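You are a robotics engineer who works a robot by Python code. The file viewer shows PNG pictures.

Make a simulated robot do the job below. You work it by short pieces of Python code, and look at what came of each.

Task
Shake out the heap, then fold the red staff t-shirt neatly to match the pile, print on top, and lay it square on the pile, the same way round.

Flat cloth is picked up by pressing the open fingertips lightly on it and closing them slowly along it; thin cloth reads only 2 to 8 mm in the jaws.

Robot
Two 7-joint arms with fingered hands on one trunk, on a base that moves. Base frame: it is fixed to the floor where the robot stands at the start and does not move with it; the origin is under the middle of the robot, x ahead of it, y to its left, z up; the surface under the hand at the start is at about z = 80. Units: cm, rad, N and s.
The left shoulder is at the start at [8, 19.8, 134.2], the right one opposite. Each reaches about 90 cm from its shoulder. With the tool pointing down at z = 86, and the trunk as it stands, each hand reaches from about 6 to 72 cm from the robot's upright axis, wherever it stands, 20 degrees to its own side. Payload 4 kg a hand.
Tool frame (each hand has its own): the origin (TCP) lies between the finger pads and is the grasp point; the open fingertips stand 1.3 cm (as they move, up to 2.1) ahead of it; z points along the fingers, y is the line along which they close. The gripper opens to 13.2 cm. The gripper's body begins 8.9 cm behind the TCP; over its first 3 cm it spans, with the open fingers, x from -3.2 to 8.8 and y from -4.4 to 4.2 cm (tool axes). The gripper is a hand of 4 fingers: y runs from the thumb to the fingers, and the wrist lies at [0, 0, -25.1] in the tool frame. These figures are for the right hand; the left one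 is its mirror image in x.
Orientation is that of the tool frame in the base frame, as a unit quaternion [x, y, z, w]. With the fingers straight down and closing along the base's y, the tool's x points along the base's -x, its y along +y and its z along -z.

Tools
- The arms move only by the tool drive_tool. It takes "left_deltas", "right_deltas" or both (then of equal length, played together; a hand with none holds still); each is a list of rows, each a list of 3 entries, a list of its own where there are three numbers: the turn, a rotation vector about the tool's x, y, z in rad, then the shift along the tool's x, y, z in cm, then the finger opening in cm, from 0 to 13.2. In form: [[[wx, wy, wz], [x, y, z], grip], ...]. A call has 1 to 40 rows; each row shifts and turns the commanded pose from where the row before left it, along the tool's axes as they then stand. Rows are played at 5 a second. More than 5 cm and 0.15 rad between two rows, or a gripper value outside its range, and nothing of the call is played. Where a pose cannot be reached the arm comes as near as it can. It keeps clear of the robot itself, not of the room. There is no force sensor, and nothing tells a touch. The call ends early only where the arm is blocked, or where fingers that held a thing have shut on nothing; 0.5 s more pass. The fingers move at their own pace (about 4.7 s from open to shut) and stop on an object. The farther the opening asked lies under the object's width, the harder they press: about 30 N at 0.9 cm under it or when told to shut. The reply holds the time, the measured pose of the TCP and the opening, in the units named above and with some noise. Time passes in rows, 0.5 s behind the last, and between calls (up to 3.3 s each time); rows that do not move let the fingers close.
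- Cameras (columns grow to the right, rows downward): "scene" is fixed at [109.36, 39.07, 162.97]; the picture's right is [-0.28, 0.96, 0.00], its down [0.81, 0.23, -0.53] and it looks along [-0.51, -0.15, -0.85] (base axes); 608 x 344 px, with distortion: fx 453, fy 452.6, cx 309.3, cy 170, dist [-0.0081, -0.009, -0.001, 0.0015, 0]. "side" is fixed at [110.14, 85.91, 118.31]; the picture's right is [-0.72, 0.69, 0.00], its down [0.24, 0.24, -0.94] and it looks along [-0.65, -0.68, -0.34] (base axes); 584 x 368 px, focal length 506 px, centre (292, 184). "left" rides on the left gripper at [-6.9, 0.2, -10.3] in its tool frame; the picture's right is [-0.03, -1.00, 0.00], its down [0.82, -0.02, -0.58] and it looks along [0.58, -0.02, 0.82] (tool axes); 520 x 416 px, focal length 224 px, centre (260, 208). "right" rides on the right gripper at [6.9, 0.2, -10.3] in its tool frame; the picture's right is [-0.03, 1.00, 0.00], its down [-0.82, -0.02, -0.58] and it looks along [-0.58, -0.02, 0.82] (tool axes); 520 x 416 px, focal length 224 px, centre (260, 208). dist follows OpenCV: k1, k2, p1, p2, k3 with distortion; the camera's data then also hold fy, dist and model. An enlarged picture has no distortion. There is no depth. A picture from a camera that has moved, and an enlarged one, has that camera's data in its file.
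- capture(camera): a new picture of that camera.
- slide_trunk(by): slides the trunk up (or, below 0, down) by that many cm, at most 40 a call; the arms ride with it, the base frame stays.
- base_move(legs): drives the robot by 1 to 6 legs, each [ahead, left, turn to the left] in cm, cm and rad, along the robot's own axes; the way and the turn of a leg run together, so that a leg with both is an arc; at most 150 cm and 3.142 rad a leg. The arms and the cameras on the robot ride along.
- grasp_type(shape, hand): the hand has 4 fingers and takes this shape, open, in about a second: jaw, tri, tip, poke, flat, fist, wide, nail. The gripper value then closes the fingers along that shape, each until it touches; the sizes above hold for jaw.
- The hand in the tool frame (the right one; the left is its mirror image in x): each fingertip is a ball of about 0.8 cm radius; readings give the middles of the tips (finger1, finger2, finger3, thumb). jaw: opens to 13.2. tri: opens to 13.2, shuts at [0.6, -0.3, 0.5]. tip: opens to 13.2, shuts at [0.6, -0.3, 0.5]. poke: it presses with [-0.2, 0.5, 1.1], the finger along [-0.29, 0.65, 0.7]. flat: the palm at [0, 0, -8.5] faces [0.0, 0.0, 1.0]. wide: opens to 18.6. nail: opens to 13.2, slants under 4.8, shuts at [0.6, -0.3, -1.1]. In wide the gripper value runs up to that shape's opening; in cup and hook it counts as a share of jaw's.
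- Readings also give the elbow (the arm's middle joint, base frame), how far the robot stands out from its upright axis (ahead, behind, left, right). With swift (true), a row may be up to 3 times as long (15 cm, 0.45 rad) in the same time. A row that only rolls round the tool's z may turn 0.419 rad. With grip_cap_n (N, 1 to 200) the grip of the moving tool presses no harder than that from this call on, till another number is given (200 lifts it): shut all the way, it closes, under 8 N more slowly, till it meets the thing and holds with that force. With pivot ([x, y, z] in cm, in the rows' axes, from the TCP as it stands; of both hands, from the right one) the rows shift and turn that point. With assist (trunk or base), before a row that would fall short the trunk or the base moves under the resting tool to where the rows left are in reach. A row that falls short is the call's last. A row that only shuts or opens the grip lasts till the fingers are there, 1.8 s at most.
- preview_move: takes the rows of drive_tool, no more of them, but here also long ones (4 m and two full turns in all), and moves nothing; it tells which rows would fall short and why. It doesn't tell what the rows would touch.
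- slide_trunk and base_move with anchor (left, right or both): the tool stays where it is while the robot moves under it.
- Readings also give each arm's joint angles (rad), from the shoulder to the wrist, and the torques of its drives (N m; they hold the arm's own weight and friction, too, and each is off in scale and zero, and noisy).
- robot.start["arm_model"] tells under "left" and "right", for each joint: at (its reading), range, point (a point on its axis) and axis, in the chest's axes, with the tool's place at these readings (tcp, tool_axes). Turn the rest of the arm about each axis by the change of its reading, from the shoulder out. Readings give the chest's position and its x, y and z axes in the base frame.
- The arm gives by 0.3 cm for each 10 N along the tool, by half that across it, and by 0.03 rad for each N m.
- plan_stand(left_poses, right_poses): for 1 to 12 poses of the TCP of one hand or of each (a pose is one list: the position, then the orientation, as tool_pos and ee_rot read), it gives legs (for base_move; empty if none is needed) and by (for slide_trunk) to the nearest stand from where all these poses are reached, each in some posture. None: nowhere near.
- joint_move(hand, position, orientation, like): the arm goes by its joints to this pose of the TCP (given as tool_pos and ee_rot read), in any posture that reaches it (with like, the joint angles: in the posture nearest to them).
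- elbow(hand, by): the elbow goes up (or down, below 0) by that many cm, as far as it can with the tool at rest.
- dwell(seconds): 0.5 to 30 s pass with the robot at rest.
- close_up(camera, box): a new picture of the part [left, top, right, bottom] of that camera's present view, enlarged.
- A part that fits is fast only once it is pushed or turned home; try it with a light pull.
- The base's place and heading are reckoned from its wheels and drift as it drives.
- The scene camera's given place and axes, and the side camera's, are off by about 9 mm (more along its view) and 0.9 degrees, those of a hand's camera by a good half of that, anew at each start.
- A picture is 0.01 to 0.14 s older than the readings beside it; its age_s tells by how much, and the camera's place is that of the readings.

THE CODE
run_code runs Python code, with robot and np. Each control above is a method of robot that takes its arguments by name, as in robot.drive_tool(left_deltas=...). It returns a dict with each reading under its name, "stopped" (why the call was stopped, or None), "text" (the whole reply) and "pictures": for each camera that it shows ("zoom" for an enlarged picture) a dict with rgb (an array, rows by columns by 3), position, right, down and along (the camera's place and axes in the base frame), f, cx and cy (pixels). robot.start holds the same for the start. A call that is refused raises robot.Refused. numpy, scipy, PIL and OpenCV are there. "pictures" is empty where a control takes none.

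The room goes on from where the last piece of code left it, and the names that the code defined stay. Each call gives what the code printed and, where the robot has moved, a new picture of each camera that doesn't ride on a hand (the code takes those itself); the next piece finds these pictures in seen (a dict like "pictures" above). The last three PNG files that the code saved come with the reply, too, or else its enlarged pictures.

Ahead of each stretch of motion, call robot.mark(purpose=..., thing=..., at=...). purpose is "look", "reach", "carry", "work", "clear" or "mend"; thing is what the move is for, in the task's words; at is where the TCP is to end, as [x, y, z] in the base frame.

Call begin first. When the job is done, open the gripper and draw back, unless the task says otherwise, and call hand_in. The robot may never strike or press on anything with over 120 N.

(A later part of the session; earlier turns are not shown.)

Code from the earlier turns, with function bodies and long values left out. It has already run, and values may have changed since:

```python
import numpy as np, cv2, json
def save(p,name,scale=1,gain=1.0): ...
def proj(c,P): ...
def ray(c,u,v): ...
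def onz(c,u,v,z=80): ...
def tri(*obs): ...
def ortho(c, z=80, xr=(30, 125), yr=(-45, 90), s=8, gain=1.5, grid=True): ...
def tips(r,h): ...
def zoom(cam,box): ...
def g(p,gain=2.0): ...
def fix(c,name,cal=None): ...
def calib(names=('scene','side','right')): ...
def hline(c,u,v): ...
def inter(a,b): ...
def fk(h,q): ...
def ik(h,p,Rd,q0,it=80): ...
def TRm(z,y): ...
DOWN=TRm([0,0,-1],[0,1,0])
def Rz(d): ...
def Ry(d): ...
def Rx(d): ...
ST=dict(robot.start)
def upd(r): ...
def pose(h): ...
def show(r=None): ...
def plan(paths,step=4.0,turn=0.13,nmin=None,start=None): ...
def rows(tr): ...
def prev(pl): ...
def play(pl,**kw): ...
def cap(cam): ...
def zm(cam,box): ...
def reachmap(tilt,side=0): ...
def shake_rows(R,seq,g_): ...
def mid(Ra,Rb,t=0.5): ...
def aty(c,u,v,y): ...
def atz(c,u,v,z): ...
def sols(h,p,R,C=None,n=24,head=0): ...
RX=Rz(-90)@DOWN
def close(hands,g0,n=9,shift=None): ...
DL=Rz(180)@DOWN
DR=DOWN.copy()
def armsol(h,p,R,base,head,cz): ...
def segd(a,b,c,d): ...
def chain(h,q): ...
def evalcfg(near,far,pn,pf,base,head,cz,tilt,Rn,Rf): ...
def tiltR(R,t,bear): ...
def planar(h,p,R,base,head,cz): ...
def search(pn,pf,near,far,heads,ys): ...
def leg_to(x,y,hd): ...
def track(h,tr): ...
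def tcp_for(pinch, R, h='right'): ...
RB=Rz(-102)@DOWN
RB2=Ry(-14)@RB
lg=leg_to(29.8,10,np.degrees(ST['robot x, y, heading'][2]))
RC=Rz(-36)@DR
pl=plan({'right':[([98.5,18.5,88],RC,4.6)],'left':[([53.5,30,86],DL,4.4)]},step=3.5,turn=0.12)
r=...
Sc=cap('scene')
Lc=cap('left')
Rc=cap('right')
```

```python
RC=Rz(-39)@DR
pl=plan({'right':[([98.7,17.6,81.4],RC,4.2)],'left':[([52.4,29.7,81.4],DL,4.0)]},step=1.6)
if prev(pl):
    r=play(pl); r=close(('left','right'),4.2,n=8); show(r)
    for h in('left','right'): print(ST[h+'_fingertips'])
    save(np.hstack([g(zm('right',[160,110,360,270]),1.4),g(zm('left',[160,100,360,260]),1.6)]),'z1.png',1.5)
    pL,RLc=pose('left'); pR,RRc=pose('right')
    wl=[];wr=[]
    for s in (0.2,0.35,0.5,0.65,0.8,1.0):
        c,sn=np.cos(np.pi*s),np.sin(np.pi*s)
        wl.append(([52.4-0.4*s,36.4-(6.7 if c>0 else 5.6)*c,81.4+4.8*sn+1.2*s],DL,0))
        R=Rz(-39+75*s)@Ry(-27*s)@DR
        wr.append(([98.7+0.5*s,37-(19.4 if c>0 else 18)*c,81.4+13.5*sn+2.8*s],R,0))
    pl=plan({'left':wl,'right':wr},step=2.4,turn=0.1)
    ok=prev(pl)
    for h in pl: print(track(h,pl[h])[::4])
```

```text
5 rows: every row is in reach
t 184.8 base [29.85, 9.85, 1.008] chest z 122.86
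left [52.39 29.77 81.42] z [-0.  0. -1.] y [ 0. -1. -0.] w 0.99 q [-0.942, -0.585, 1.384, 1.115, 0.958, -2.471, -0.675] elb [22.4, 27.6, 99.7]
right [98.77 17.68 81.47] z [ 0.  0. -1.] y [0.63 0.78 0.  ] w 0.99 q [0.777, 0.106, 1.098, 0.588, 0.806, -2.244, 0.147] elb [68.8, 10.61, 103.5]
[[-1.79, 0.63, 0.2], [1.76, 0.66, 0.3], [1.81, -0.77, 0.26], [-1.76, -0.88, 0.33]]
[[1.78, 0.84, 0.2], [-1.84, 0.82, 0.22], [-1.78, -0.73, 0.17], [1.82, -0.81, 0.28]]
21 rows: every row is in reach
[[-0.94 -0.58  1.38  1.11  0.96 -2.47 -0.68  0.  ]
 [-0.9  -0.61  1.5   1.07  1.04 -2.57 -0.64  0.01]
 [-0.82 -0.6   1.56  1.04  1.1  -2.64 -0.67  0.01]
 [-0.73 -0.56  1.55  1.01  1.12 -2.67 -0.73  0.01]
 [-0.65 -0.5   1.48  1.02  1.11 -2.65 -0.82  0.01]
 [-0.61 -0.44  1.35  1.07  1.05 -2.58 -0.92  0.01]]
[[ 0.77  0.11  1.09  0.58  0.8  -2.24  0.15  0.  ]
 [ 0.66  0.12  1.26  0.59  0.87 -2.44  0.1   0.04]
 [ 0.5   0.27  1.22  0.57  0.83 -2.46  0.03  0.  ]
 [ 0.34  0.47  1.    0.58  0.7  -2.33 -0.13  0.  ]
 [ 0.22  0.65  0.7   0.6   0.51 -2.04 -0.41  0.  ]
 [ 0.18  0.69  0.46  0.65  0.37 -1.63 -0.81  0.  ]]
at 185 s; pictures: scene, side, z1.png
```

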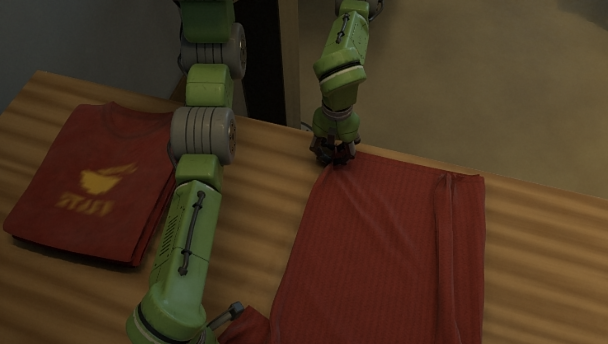

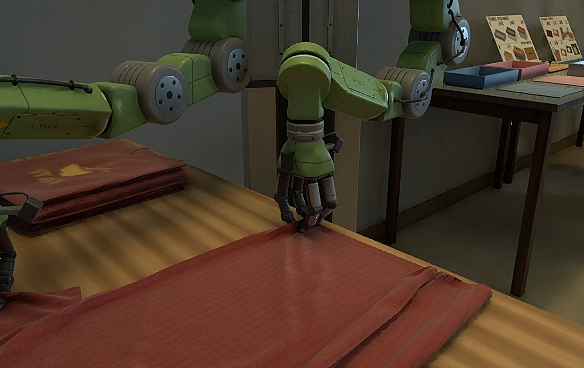

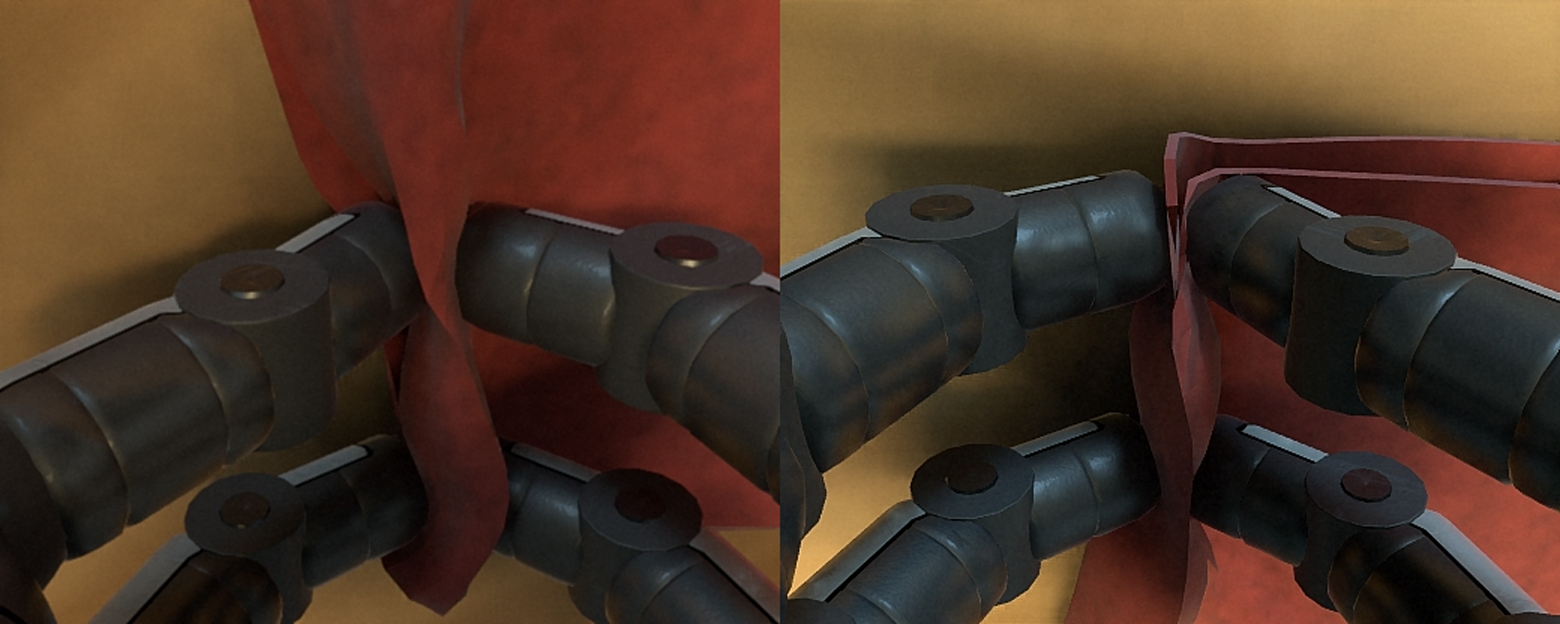

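```python
wl=[];wr=[]
for s in (0.2,0.35,0.5,0.65,0.8,1.0):
    c,sn=np.cos(np.pi*s),np.sin(np.pi*s)
    wl.append(([52.4-0.2*s,35.8-(6.1 if c>0 else 5.0)*c,81.4+4.6*sn+1.0*s],DL,0))
    R=Rz(-39+75*s)@Ry(-27*s)@DR
    wr.append(([98.7+0.5*s,36.6-(18.9 if c>0 else 17.4)*c,81.4+13.5*sn+2.8*s],R,0))
pl=plan({'left':wl,'right':wr},step=2.4,turn=0.1)
if prev(pl):
    robot.mark(purpose='work',thing="fold the t-shirt's right side in",at=np.round(wr[-1][0],1).tolist())
    r=play(pl); show(r)
    Sc=cap('scene'); Lc=cap('left'); Rc=cap('right')
    save(np.hstack([Rc['rgb'],Lc['rgb']]),'z1.png',1.5,1.3)
    save(ortho(Sc,z=80.5,xr=(40,110),yr=(-10,100),s=10),'o.png')
    save(ortho(Rc,z=81,xr=(85,125),yr=(25,75),s=18,gain=1.2),'o2.png')
```

```text
21 rows: every row is in reach
t 189.6 base [29.85, 9.85, 1.008] chest z 122.86
left [52.27 40.78 82.37] z [ 0.01 -0.   -1.  ] y [-0.01 -1.    0.  ] w 0.99 q [-0.641, -0.468, 1.339, 1.073, 1.005, -2.52, -0.944] elb [24.2, 30.0, 99.8]
right [99.2  53.97 84.21] z [ 0.37  0.27 -0.89] y [-0.59  0.81 -0.  ] w 0.99 q [0.202, 0.579, 0.527, 0.654, 0.361, -1.529, -0.942] elb [68.4, 24.9, 104.5]
at 190 s; pictures: scene, side, z1.png, o.png, o2.png
```

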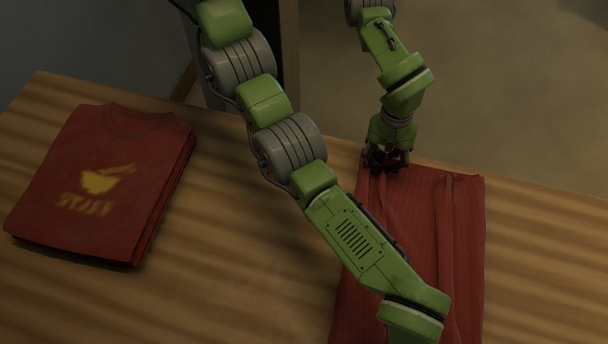

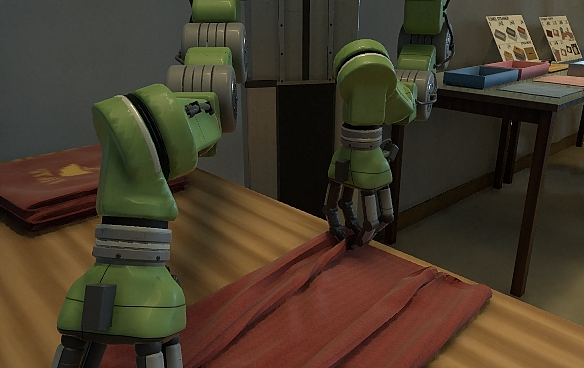

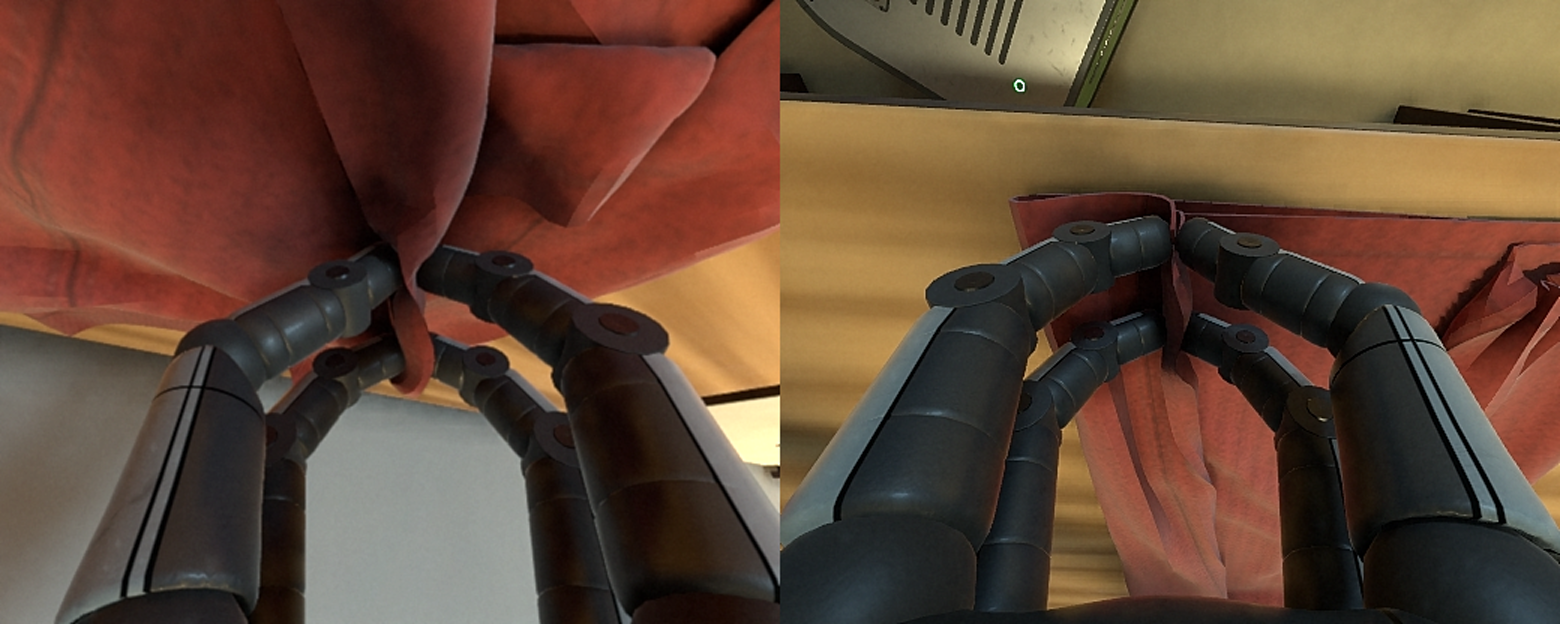

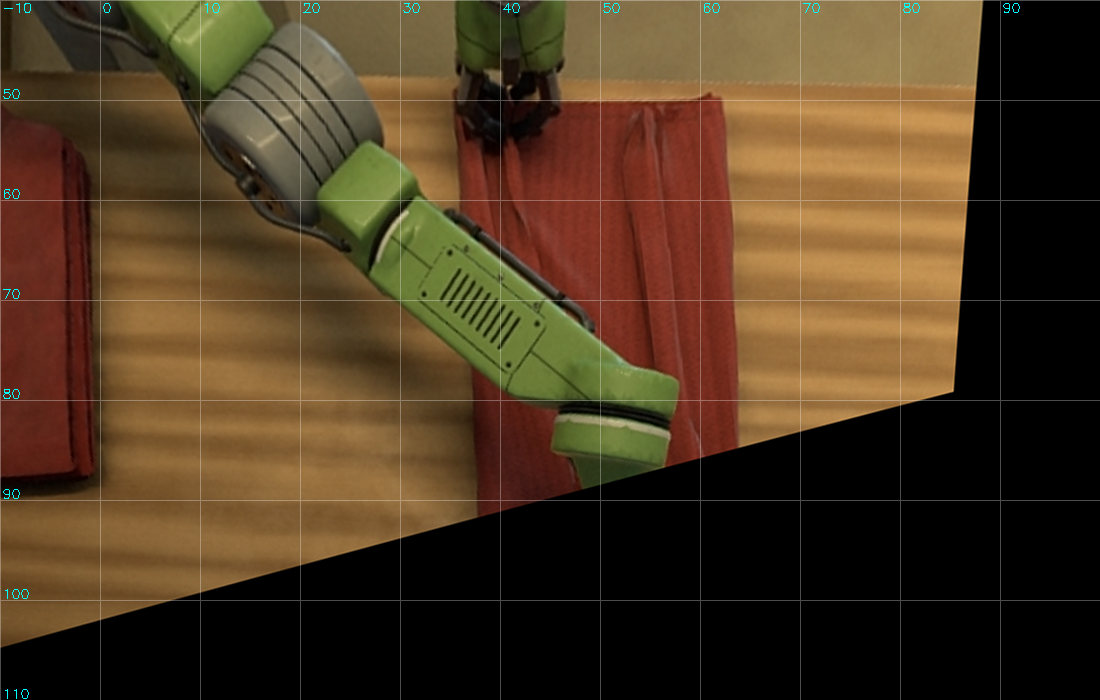

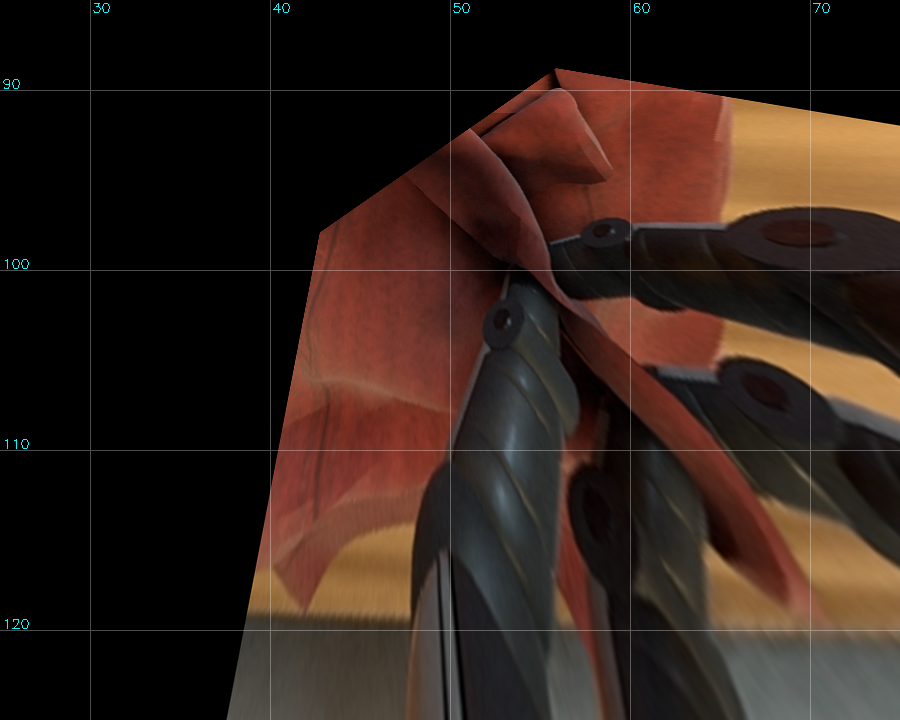

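```python
RO=Rz(90)@DOWN
for nm,Rb in(('outer',RO),('inner',RX)):
  for h,sy in(('left',1),('right',-1)):
    q=np.array([0,.5,.6,.5,.8,-2.2,-2.0 if nm=='outer' else 0.8]); 
    for (x,z,t) in[(68,-41,0),(62,-25,25),(60,-15,50),(55,-25,50),(55,-41,45),(55,-41,65),(50,-45,0),(62,-20,50)]:
        q,e=ik(h,np.array([x,11*sy,z]),Ry(-t)@Rb,q); print(nm,h,(x,z,t),np.round(q,2),round(e,2))
```

```text
outer left (68, -41, 0) [-0.14  0.92  0.25  0.43  0.64 -1.96 -2.36] 0.01
outer left (62, -25, 25) [-0.2   0.12  1.08  1.07  0.79 -2.34 -2.12] 0.04
outer left (60, -15, 50) [-0.26 -0.1   1.11  1.55  0.53 -2.11 -2.28] 0.0
outer left (55, -25, 50) [-0.3  -0.38  0.92  1.83  0.35 -1.84 -2.35] 0.0
outer left (55, -41, 45) [-0.29 -0.38  0.61  1.72  0.19 -1.41 -2.45] 0.0
outer left (55, -41, 65) [-0.34 -0.46  0.4   1.79 -0.28 -0.8  -2.39] 0.04
outer left (50, -45, 0) [-0.2  -0.09  0.87  1.1   0.92 -2.42 -2.02] 0.01
outer left (62, -20, 50) [-0.24 -0.03  0.85  1.65  0.46 -1.97 -2.34] 0.0
outer right (68, -41, 0) [-0.15  0.93  0.24  0.43  0.64 -1.96 -2.36] 0.01
outer right (62, -25, 25) [-0.2   0.12  1.08  1.07  0.78 -2.34 -2.11] 0.04
outer right (60, -15, 50) [-0.26 -0.09  1.11  1.55  0.52 -2.11 -2.27] 0.0
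outer right (55, -25, 50) [-0.31 -0.38  0.92  1.83  0.35 -1.84 -2.35] 0.0
outer right (55, -41, 45) [-0.29 -0.38  0.61  1.71  0.18 -1.41 -2.45] 0.0
outer right (55, -41, 65) [-0.35 -0.46  0.41  1.79 -0.29 -0.81 -2.38] 0.04
outer right (50, -45, 0) [-0.21 -0.08  0.88  1.09  0.92 -2.42 -2.01] 0.01
outer right (62, -20, 50) [-0.25 -0.03  0.85  1.65  0.46 -1.97 -2.34] 0.0
inner left (68, -41, 0) [-0.14  0.92  0.28  0.39  0.63 -1.93  0.77] 0.01
inner left (62, -25, 25) [-0.2   0.08  1.17  1.    0.75 -2.29  0.99] 0.05
inner left (60, -15, 50) [-0.26 -0.16  1.21  1.48  0.5  -2.06  0.84] 0.0
inner left (55, -25, 50) [-0.3  -0.45  1.02  1.76  0.33 -1.79  0.77] 0.0
inner left (55, -41, 45) [-0.29 -0.44  0.72  1.64  0.17 -1.38  0.68] 0.0
inner left (55, -41, 65) [-0.34 -0.51  0.5   1.73 -0.3  -0.78  0.76] 0.04
inner left (50, -45, 0) [-0.2  -0.13  0.97  1.01  0.88 -2.36  1.08] 0.0
inner left (62, -20, 50) [-0.24 -0.1   0.97  1.56  0.44 -1.92  0.78] 0.0
inner right (68, -41, 0) [-0.15  0.92  0.28  0.38  0.63 -1.93  0.77] 0.01
inner right (62, -25, 25) [-0.2   0.08  1.17  0.99  0.75 -2.29  1.  ] 0.0
inner right (60, -15, 50) [-0.26 -0.16  1.21  1.48  0.49 -2.06  0.84] 0.0
inner right (55, -25, 50) [-0.31 -0.45  1.02  1.76  0.32 -1.79  0.78] 0.0
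inner right (55, -41, 45) [-0.29 -0.44  0.72  1.64  0.17 -1.38  0.69] 0.0
inner right (55, -41, 65) [-0.35 -0.51  0.5   1.73 -0.31 -0.79  0.77] 0.04
inner right (50, -45, 0) [-0.21 -0.13  0.98  1.    0.88 -2.36  1.09] 0.0
inner right (62, -20, 50) [-0.25 -0.1   0.97  1.56  0.43 -1.92  0.78] 0.0
at 190 s; pictures: none, as the robot has not moved
```

```python
pL,RLc=pose('left'); pR,RRc=pose('right')
b=ST['robot x, y, heading']; A=Rz(np.degrees(b[2])); B=np.array([b[0],b[1],0])
robot.mark(purpose='clear',thing="t-shirt's right side",at=np.round(B+A@[60,-14,99],1).tolist())
RT=A@Ry(-8)@RO
pl=plan({'left':[(pL+[0,0.8,0.1],DL,2.2),(pL+[0,3.2,0.2],DL,3.5),(pL+[0.5,4.5,4],DL,4.5),(B+A@[60,14,99],RT,4.4)],
         'right':[(pR+[0,0.6,0],RRc,2.4),(pR+[-0.3,2.2,0.6],RRc,4),(pR+[-2,2,6],RRc,4.5),(B+A@[60,-14,99],RT,4.4)]},step=[1,1,2.5,4],turn=0.14,nmin=[5,3,1,1])
if prev(pl):
    r=play(pl); show(r)
Sc=cap('scene'); save(ortho(Sc,z=80.5,xr=(40,110),yr=(-10,100),s=10),'o.png')
```

```text
25 rows: every row is in reach
t 196.2 base [29.85, 9.85, 1.008] chest z 123.5
left [50.04 68.07 99.01] z [ 0.07  0.11 -0.99] y [-0.53 -0.84 -0.13] w 4.25 q [-0.127, 0.25, 1.323, 0.562, 1.093, -2.658, -1.908] elb [30.4, 43.5, 110.9]
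right [73.73 53.16 99.  ] z [ 0.07  0.11 -0.99] y [-0.53 -0.84 -0.13] w 4.32 q [-0.112, 0.265, 1.241, 0.667, 1.194, -2.772, -1.829] elb [59.9, 25.5, 109.8]
at 196 s; pictures: scene, side, o.png
```

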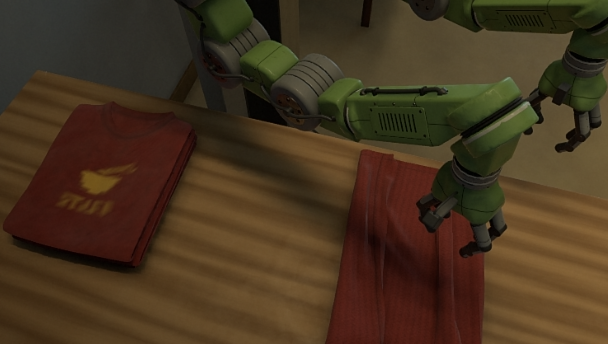

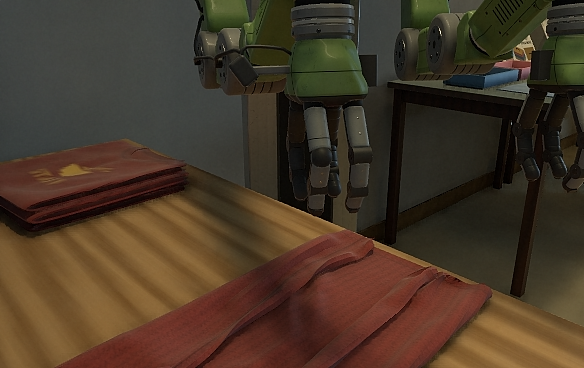

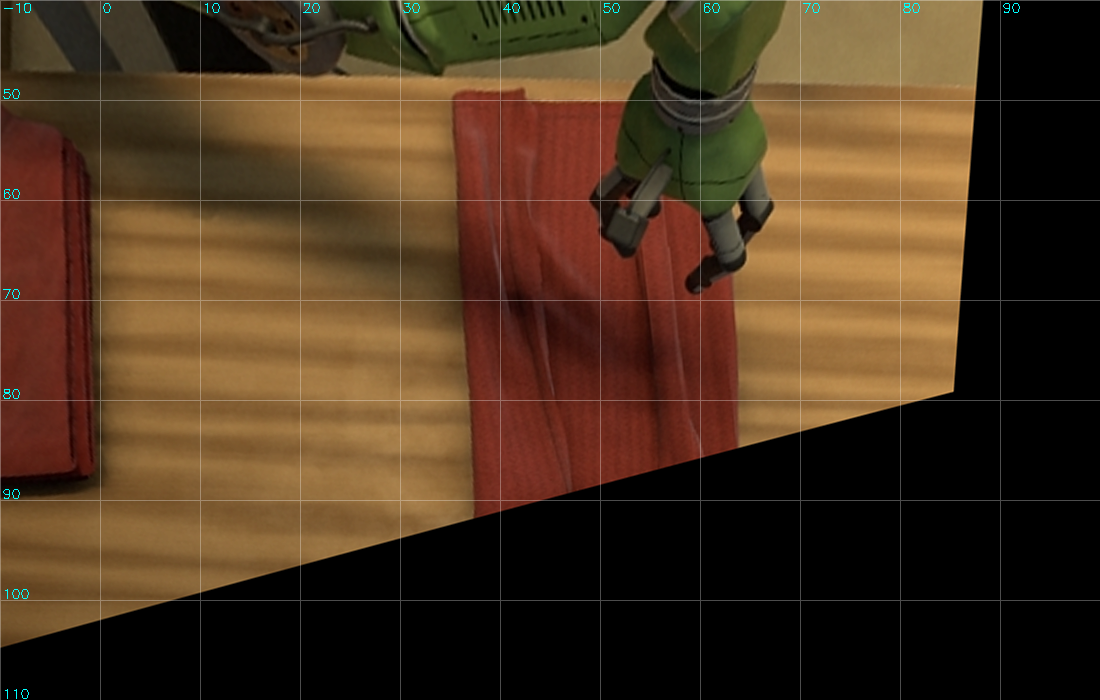

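```python
robot.mark(purpose='reach',thing="t-shirt's shoulders",at=[114,39.5,81.5])
lg=leg_to(45.5,50.5,0); print(lg)
r=upd(robot.base_move(legs=[lg])); show(r)
Sc=cap('scene'); Lc=cap('left'); Rc=cap('right')
save(np.hstack([Rc['rgb'],Lc['rgb']]),'z1.png',1.5,1.3)
save(np.hstack([ortho(Rc,z=80.8,xr=(75,125),yr=(27,72),s=16,gain=1.2),ortho(Lc,z=80.8,xr=(75,125),yr=(27,72),s=16)]),'o2.png')
```

```text
[34.78948611925672, 29.260749568548622, -1.008]
t 199.8 base [44.88, 50.78, 0.005] chest z 123.5
left [104.54  64.92  98.98] z [ 0.14  0.   -0.99] y [-0.99 -0.01 -0.14] w 4.25 q [-0.127, 0.239, 1.349, 0.536, 1.065, -2.627, -1.936] elb [73.0, 68.2, 111.1]
right [104.75  36.91  99.07] z [ 0.14 -0.   -0.99] y [-0.99 -0.01 -0.14] w 4.32 q [-0.112, 0.255, 1.279, 0.625, 1.145, -2.717, -1.876] elb [73.7, 33.7, 110.2]
at 200 s; pictures: scene, side, z1.png, o2.png
```

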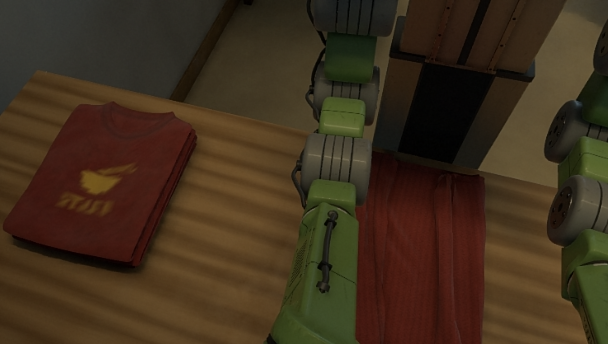

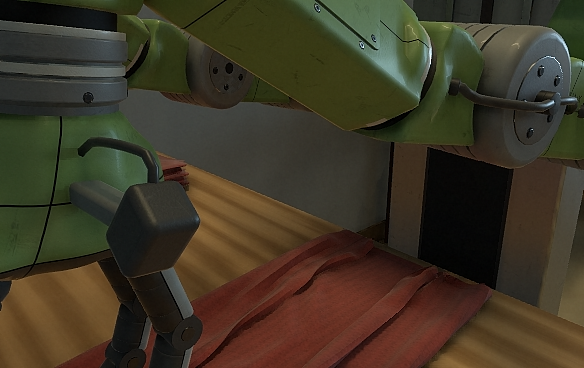

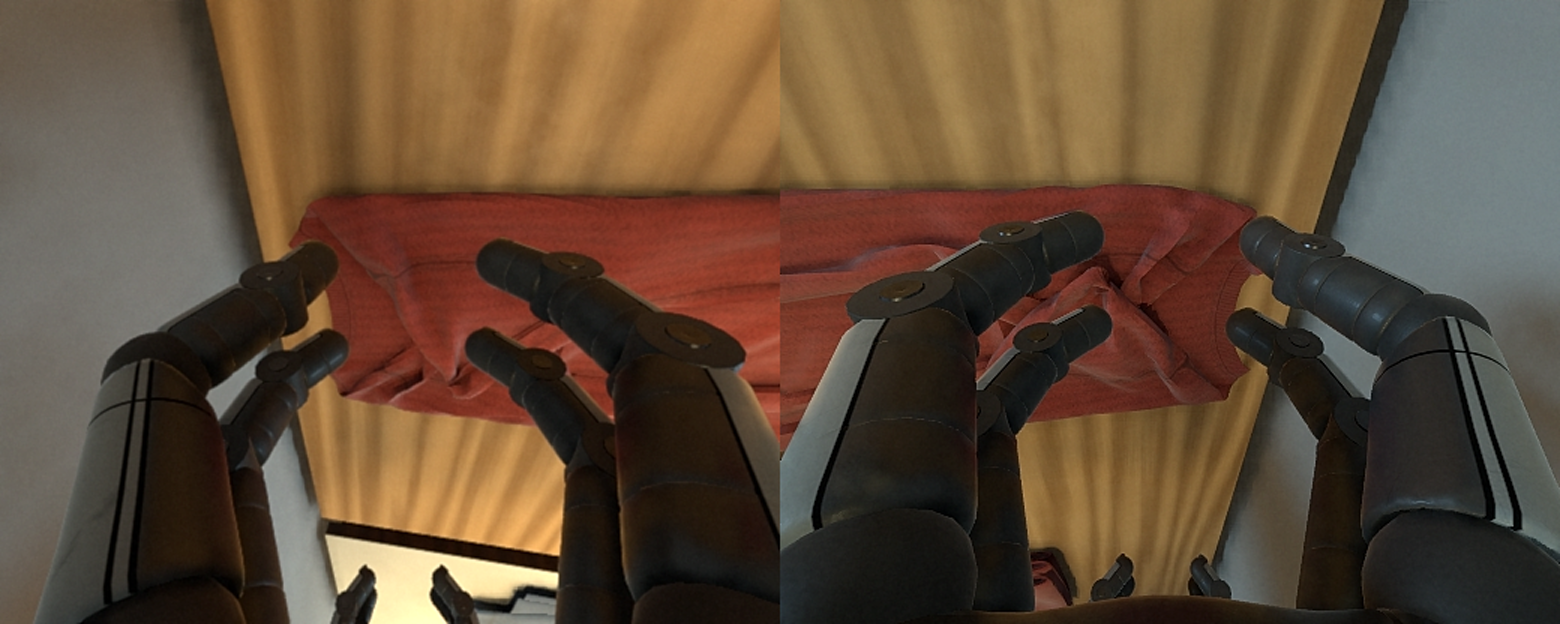

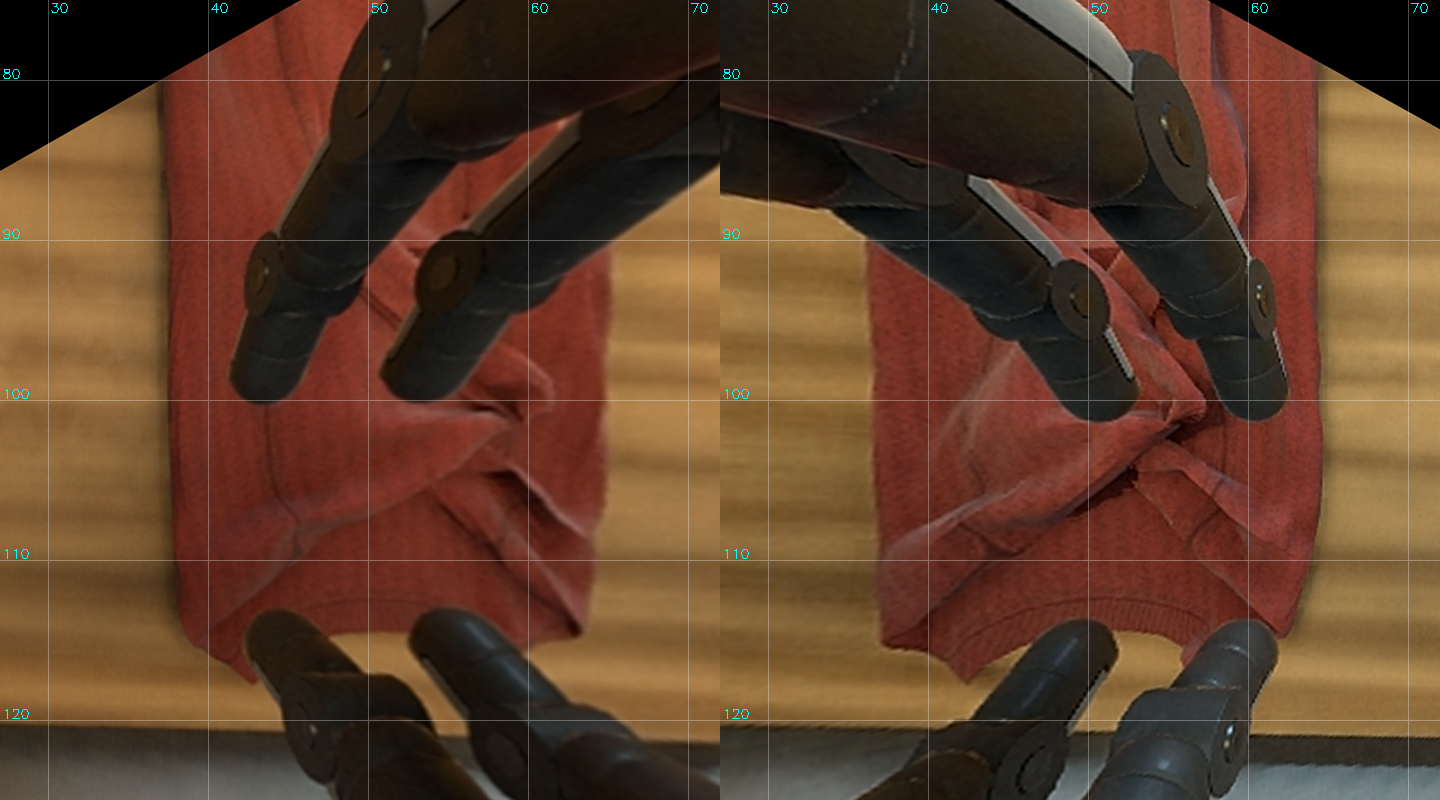

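```python
pl=plan({'left':[([112,60.8,88],RO,4.3),([113.0,60.6,81.6],RO,4.3)],'right':[([112.2,40.3,88],RO,4.3),([113.3,40.5,81.6],RO,4.3)]},step=[3.5,1.6])
if prev(pl):
    r=play(pl); show(r)
    a=np.hstack([g(zm('right',[130,80,390,288]),1.4),g(zm('left',[130,80,390,288]),1.6)]); save(a,'z0.png',1.5)
```

```text
9 rows: every row is in reach
t 202.0 base [44.88, 50.79, 0.005] chest z 123.16
left [113.02  60.52  81.77] z [-0.  0. -1.] y [-1.  0.  0.] w 4.18 q [-0.173, 0.949, 0.244, 0.382, 0.618, -1.916, -2.356] elb [82.7, 65.6, 110.6]
right [113.33  40.48  81.81] z [ 0.  0. -1.] y [-1. -0. -0.] w 4.15 q [-0.147, 0.934, 0.26, 0.391, 0.623, -1.925, -2.368] elb [82.8, 35.8, 110.3]
at 202 s; pictures: scene, side, z0.png
```

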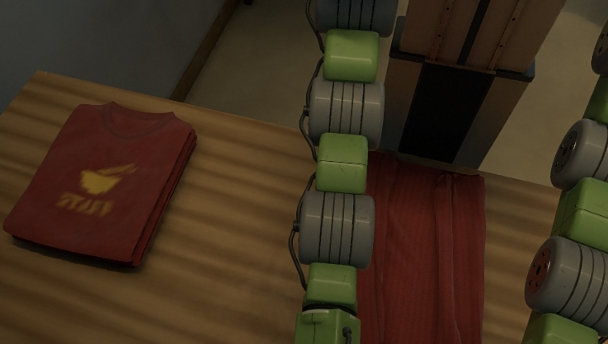

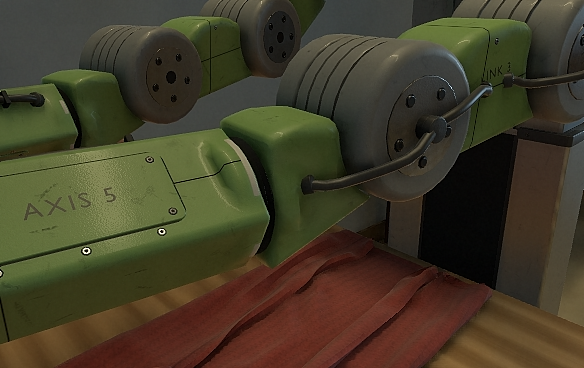

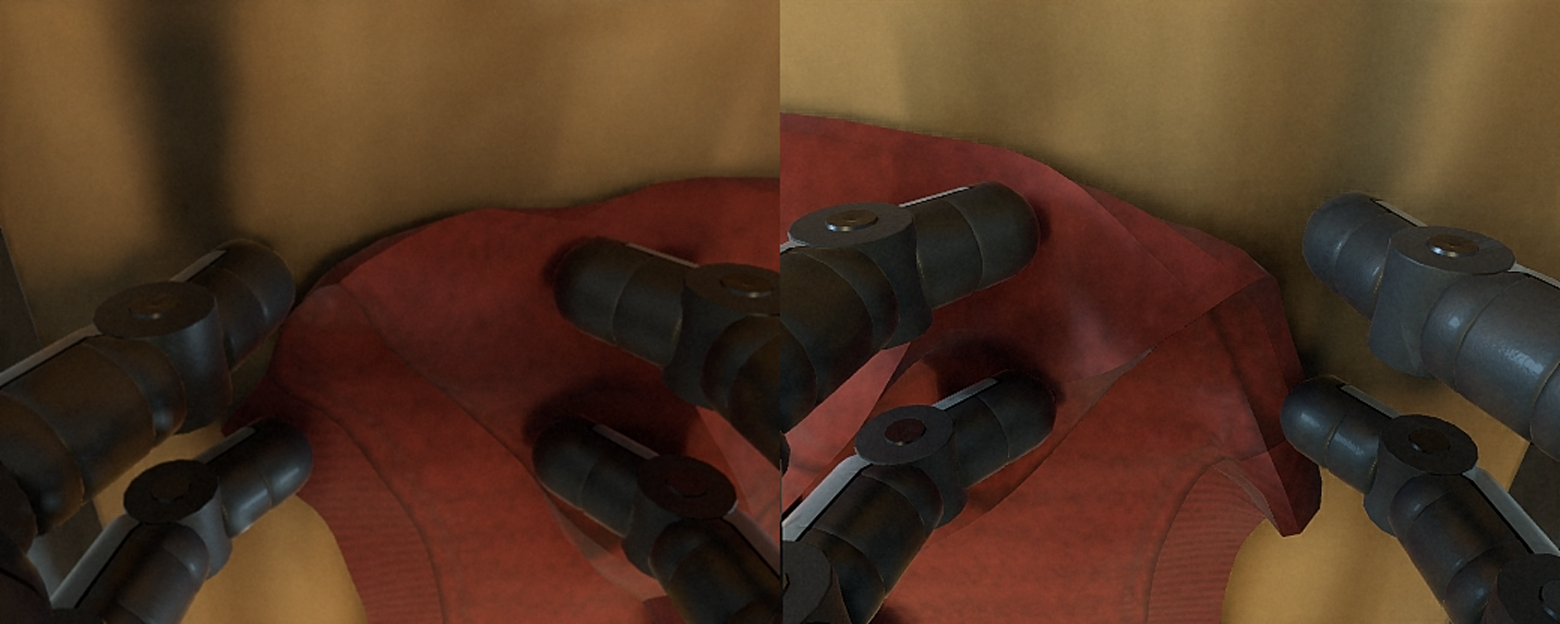

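```python
r=close(('left','right'),4.3,n=8,shift={'left':[0,0,-0.35],'right':[0,0,-0.35]}); show(r)
for h in('left','right'): print(ST[h+'_fingertips'])
save(np.hstack([g(zm('right',[130,80,390,288]),1.4),g(zm('left',[130,80,390,288]),1.6)]),'z0.png',1.5)
robot.mark(purpose='work',thing='fold the t-shirt in half, shoulders to hem',at=[52,38.5,83.5])
RT=Ry(-10)@RO
pl=plan({'left':[([110.5,60.6,85],RO,0),([102,60.5,92.5],RT,0)],'right':[([110.8,40.4,85],RO,0),([102,40.3,92.5],RT,0)]},step=[1.5,2.5])
if prev(pl):
    r=play(pl); show(r)
    Lc=cap('left'); Rc=cap('right')
    save(np.hstack([Rc['rgb'],Lc['rgb']]),'z1.png',1.5,1.3)
```

```text
t 206.3 base [44.88, 50.79, 0.005] chest z 123.15
left [113.11  60.51  81.46] z [ 0. -0. -1.] y [-1.  0.  0.] w 0.71 q [-0.173, 0.958, 0.229, 0.38, 0.611, -1.901, -2.363] elb [82.7, 65.6, 110.5]
right [113.36  40.5   81.41] z [ 0.  0. -1.] y [-1.  0.  0.] w 1.05 q [-0.147, 0.944, 0.241, 0.387, 0.618, -1.909, -2.377] elb [82.9, 35.8, 110.3]
[[-1.77, 0.55, 0.3], [1.78, 0.76, 0.36], [1.8, -0.77, 0.36], [-1.84, -0.86, 0.35]]
[[1.85, 0.71, 0.15], [-1.87, 0.68, 0.37], [-1.77, -0.84, 0.28], [1.86, -0.82, 0.31]]
8 rows: every row is in reach
t 209.4 base [44.88, 50.79, 0.005] chest z 123.74
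left [101.78  60.58  92.39] z [ 0.17  0.   -0.99] y [-0.99  0.   -0.17] w 0.71 q [-0.229, 0.045, 1.194, 0.866, 0.96, -2.52, -1.936] elb [69.9, 66.8, 104.9]
right [101.86  40.32  92.37] z [ 0.17  0.   -0.99] y [-0.99 -0.   -0.17] w 1.05 q [-0.195, 0.045, 1.15, 0.934, 1.002, -2.566, -1.922] elb [70.1, 34.7, 104.2]
at 209 s; pictures: scene, side, z0.png, z1.png
```

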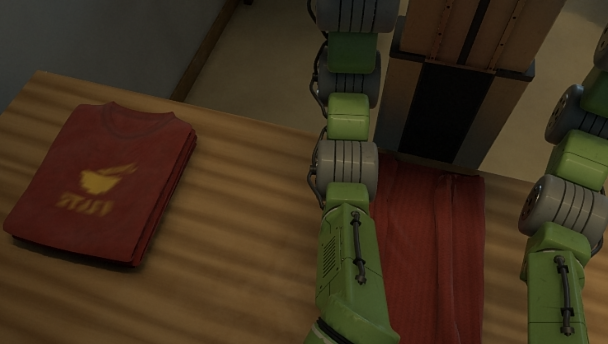

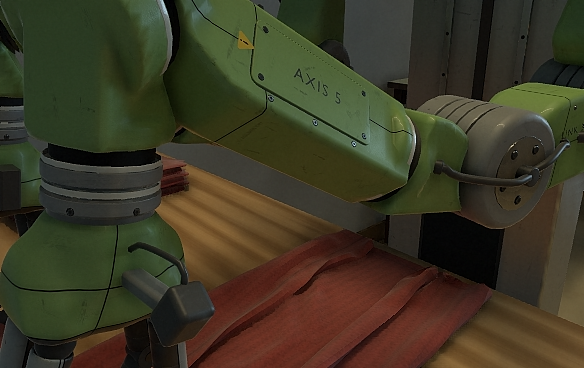

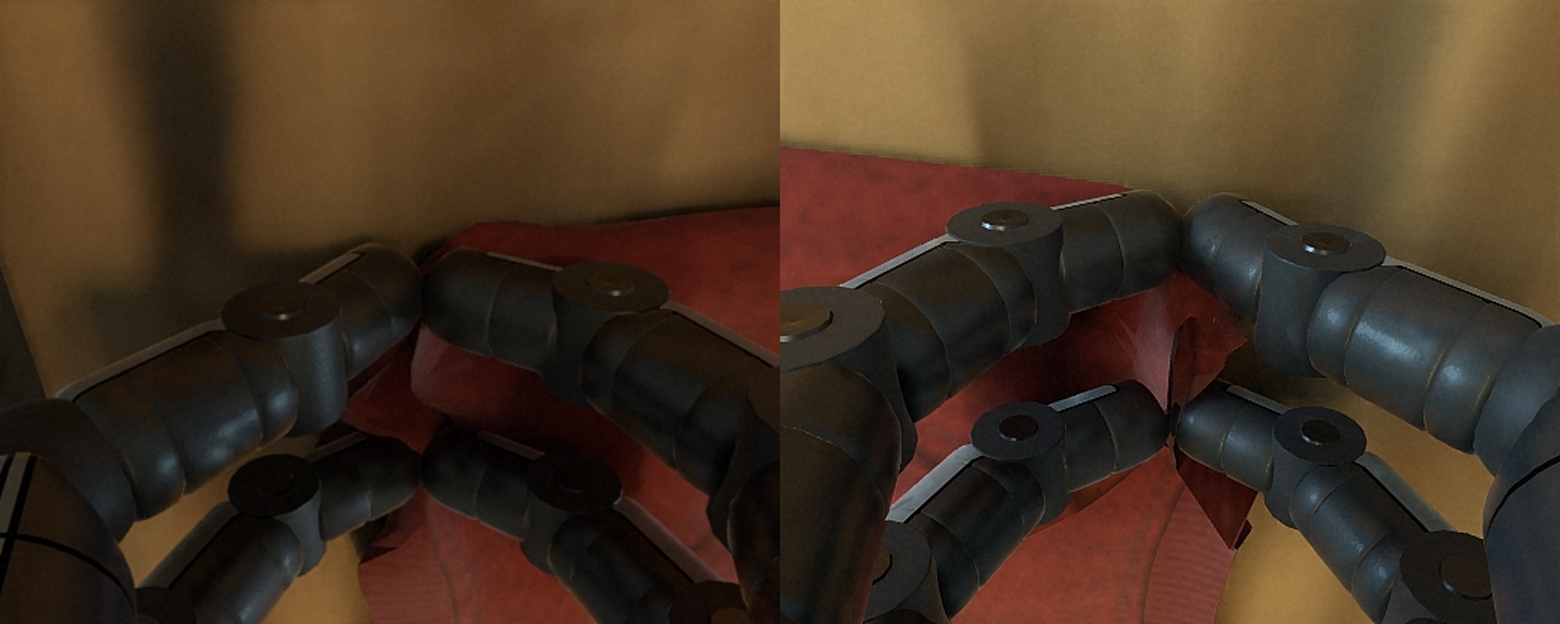

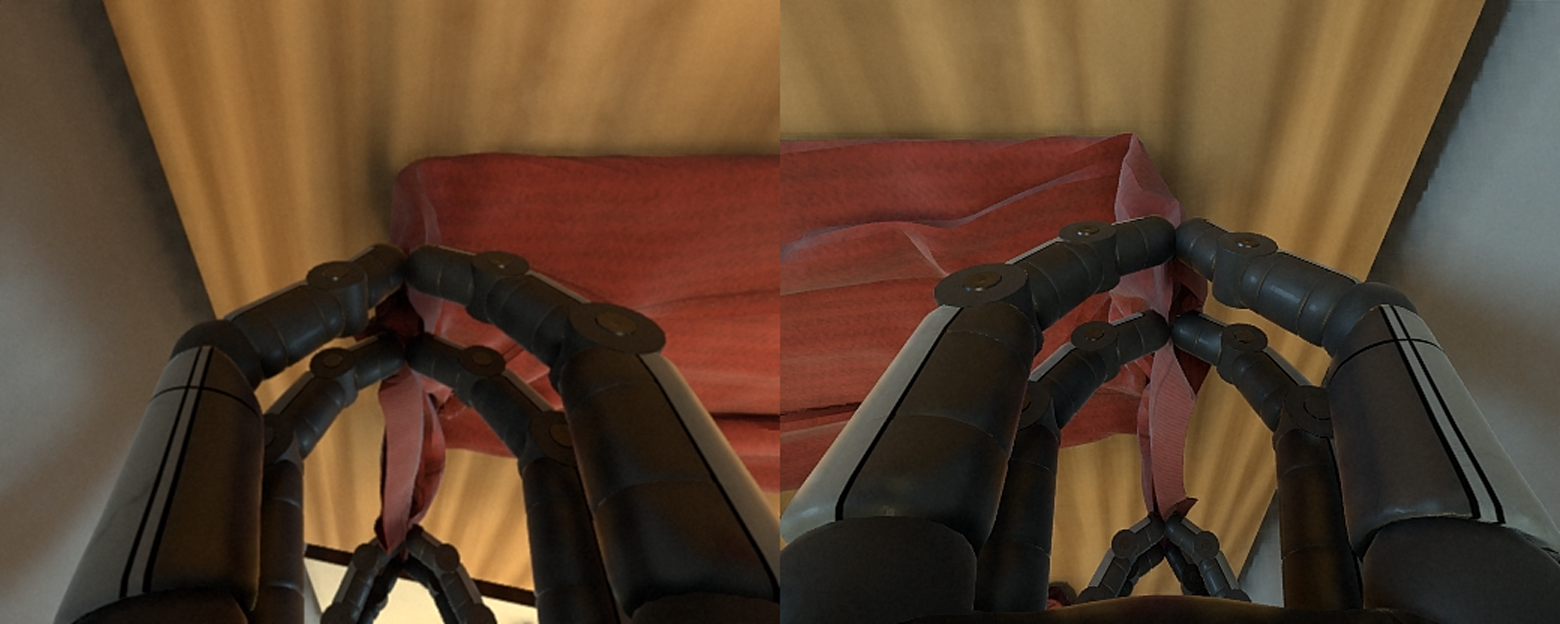

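```python
r=upd(robot.slide_trunk(by=10))
r=upd(robot.base_move(legs=[[-39,-1,0]])); show(r)
Sc=cap('scene'); save(zm('scene',[300,100,560,330]),'z1.png',2,2.0); save(zm('side',[200,100,520,368]),'z2.png',2,1.8)
```

```text
t 214.2 base [6.31, 49.59, -0.001] chest z 133.27
left [ 63.38  58.98 102.45] z [ 0.17  0.   -0.98] y [-0.98  0.   -0.17] w 0.71 q [-0.23, 0.033, 1.23, 0.84, 0.946, -2.508, -1.946] elb [31.5, 65.4, 114.9]
right [ 63.33  38.76 102.45] z [ 0.17  0.   -0.99] y [-0.99  0.   -0.17] w 1.05 q [-0.195, 0.033, 1.199, 0.892, 0.991, -2.553, -1.93] elb [31.5, 33.3, 114.3]
at 215 s; pictures: scene, side, z1.png, z2.png
```

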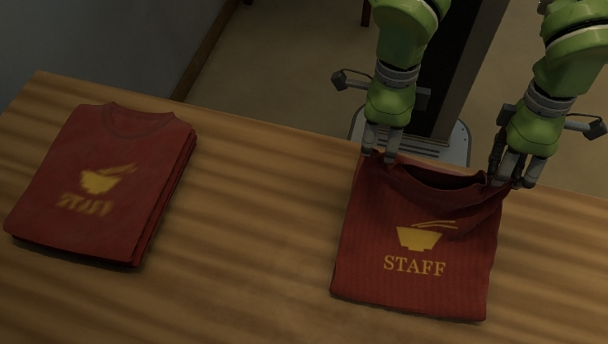

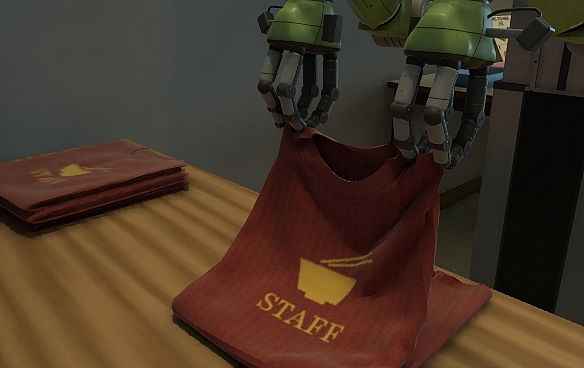

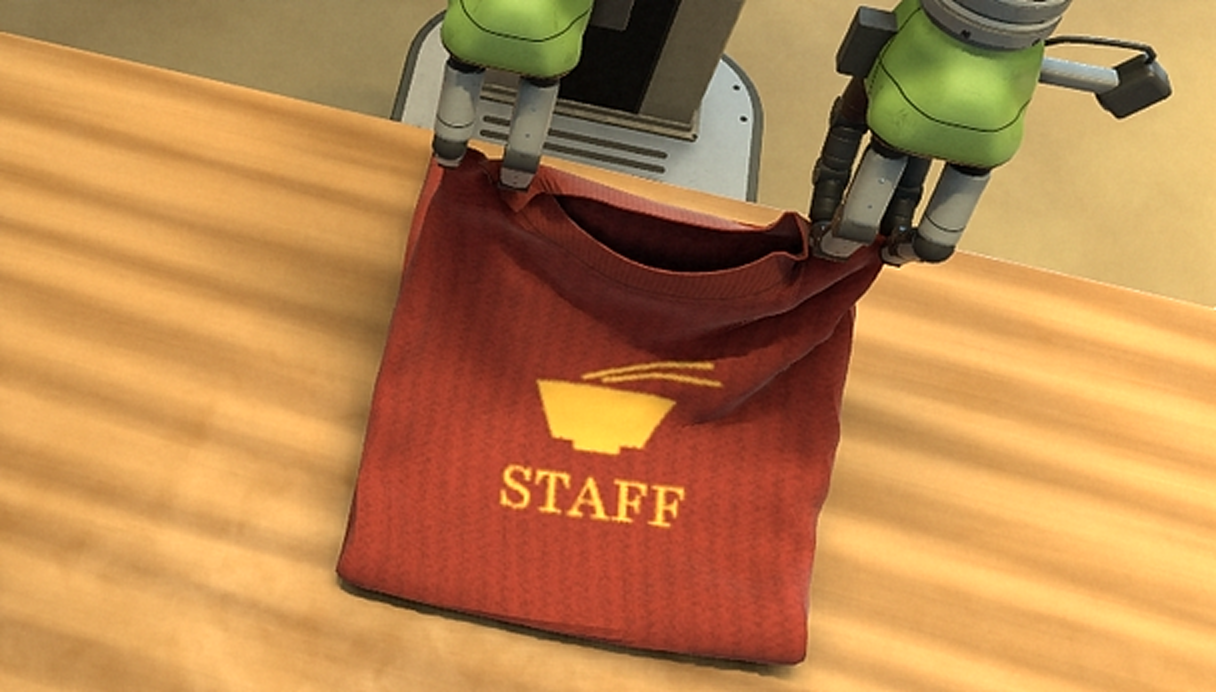

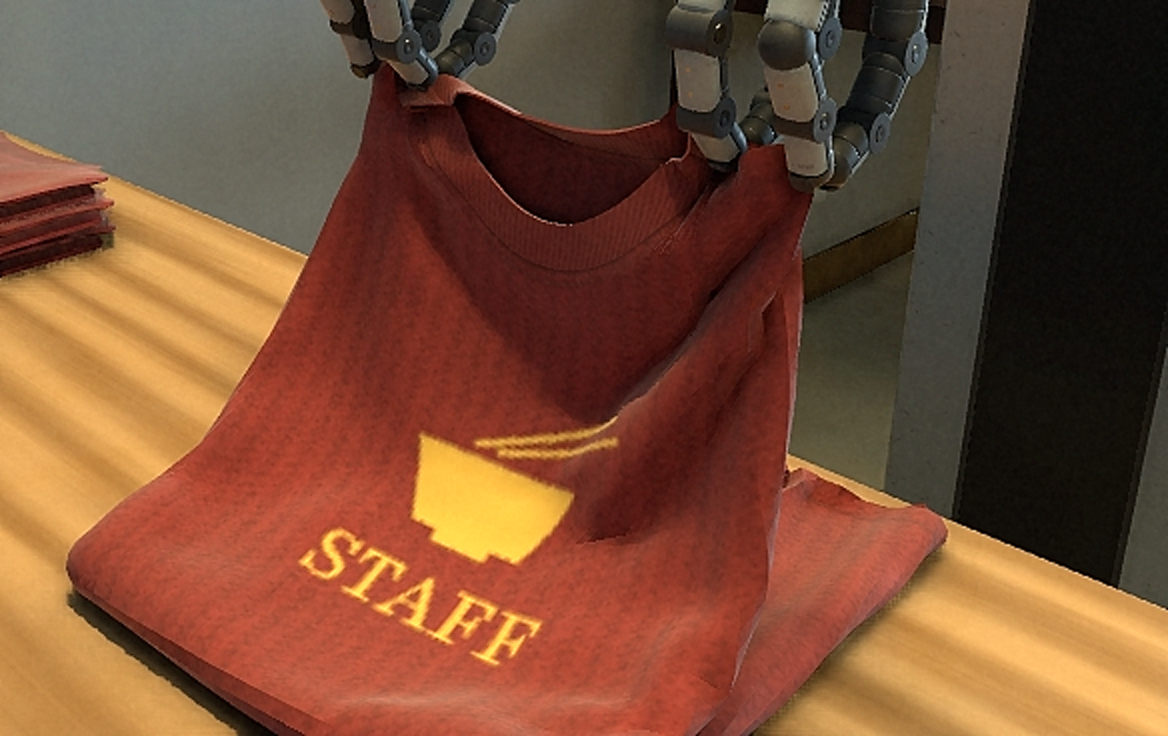

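```python
RT=Ry(-14)@RO
pl=plan({'left':[([55.5,59.3,91],RT,0),([51.6,59.3,83.6],RT,0)],'right':[([55.7,38.8,91],RT,0),([52.0,38.7,83.6],RT,0)]},step=[2.6,1.8])
ok=prev(pl); T_={h:track(h,pl[h]) for h in pl}
for h in pl: print(T_[h][::3])
if ok and min(T_[h][:,1].min() for h in pl)>-0.66:
    r=play(pl); show(r)
    Sc=cap('scene'); Zc=zm('scene',[300,110,560,335]); save(ortho(Zc,z=82,xr=(40,90),yr=(25,75),s=18,gain=1.9),'o.png'); save(zm('side',[160,150,520,368]),'z2.png',2,1.8)
    Lc=cap('left'); Rc=cap('right')
    save(np.hstack([Rc['rgb'],Lc['rgb']]),'z1.png',1.5,1.3)
```

```text
10 rows: every row is in reach
[[-0.23  0.05  1.22  0.83  0.94 -2.5  -1.95  0.  ]
 [-0.25 -0.24  1.15  1.14  0.8  -2.32 -2.05  0.  ]
 [-0.28 -0.4   1.02  1.32  0.66 -2.12 -2.15  0.  ]
 [-0.3  -0.47  0.92  1.38  0.57 -1.96 -2.21  0.04]]
[[-0.2   0.05  1.19  0.89  0.99 -2.55 -1.94  0.  ]
 [-0.23 -0.22  1.09  1.19  0.83 -2.36 -2.05  0.  ]
 [-0.25 -0.36  0.96  1.38  0.69 -2.15 -2.16  0.  ]
 [-0.27 -0.43  0.85  1.44  0.59 -1.99 -2.23  0.04]]
t 217.8 base [6.32, 49.59, -0.001] chest z 133.27
left [51.76 59.31 83.45] z [ 0.24  0.   -0.97] y [-0.97 -0.   -0.24] w 0.71 q [-0.312, -0.485, 0.911, 1.37, 0.536, -1.902, -2.222] elb [16.5, 68.7, 104.6]
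right [52.19 38.73 83.52] z [ 0.24  0.   -0.97] y [-0.97 -0.01 -0.24] w 1.05 q [-0.269, -0.445, 0.843, 1.421, 0.567, -1.934, -2.258] elb [16.7, 30.6, 104.0]
at 219 s; pictures: scene, side, o.png, z2.png, z1.png
```

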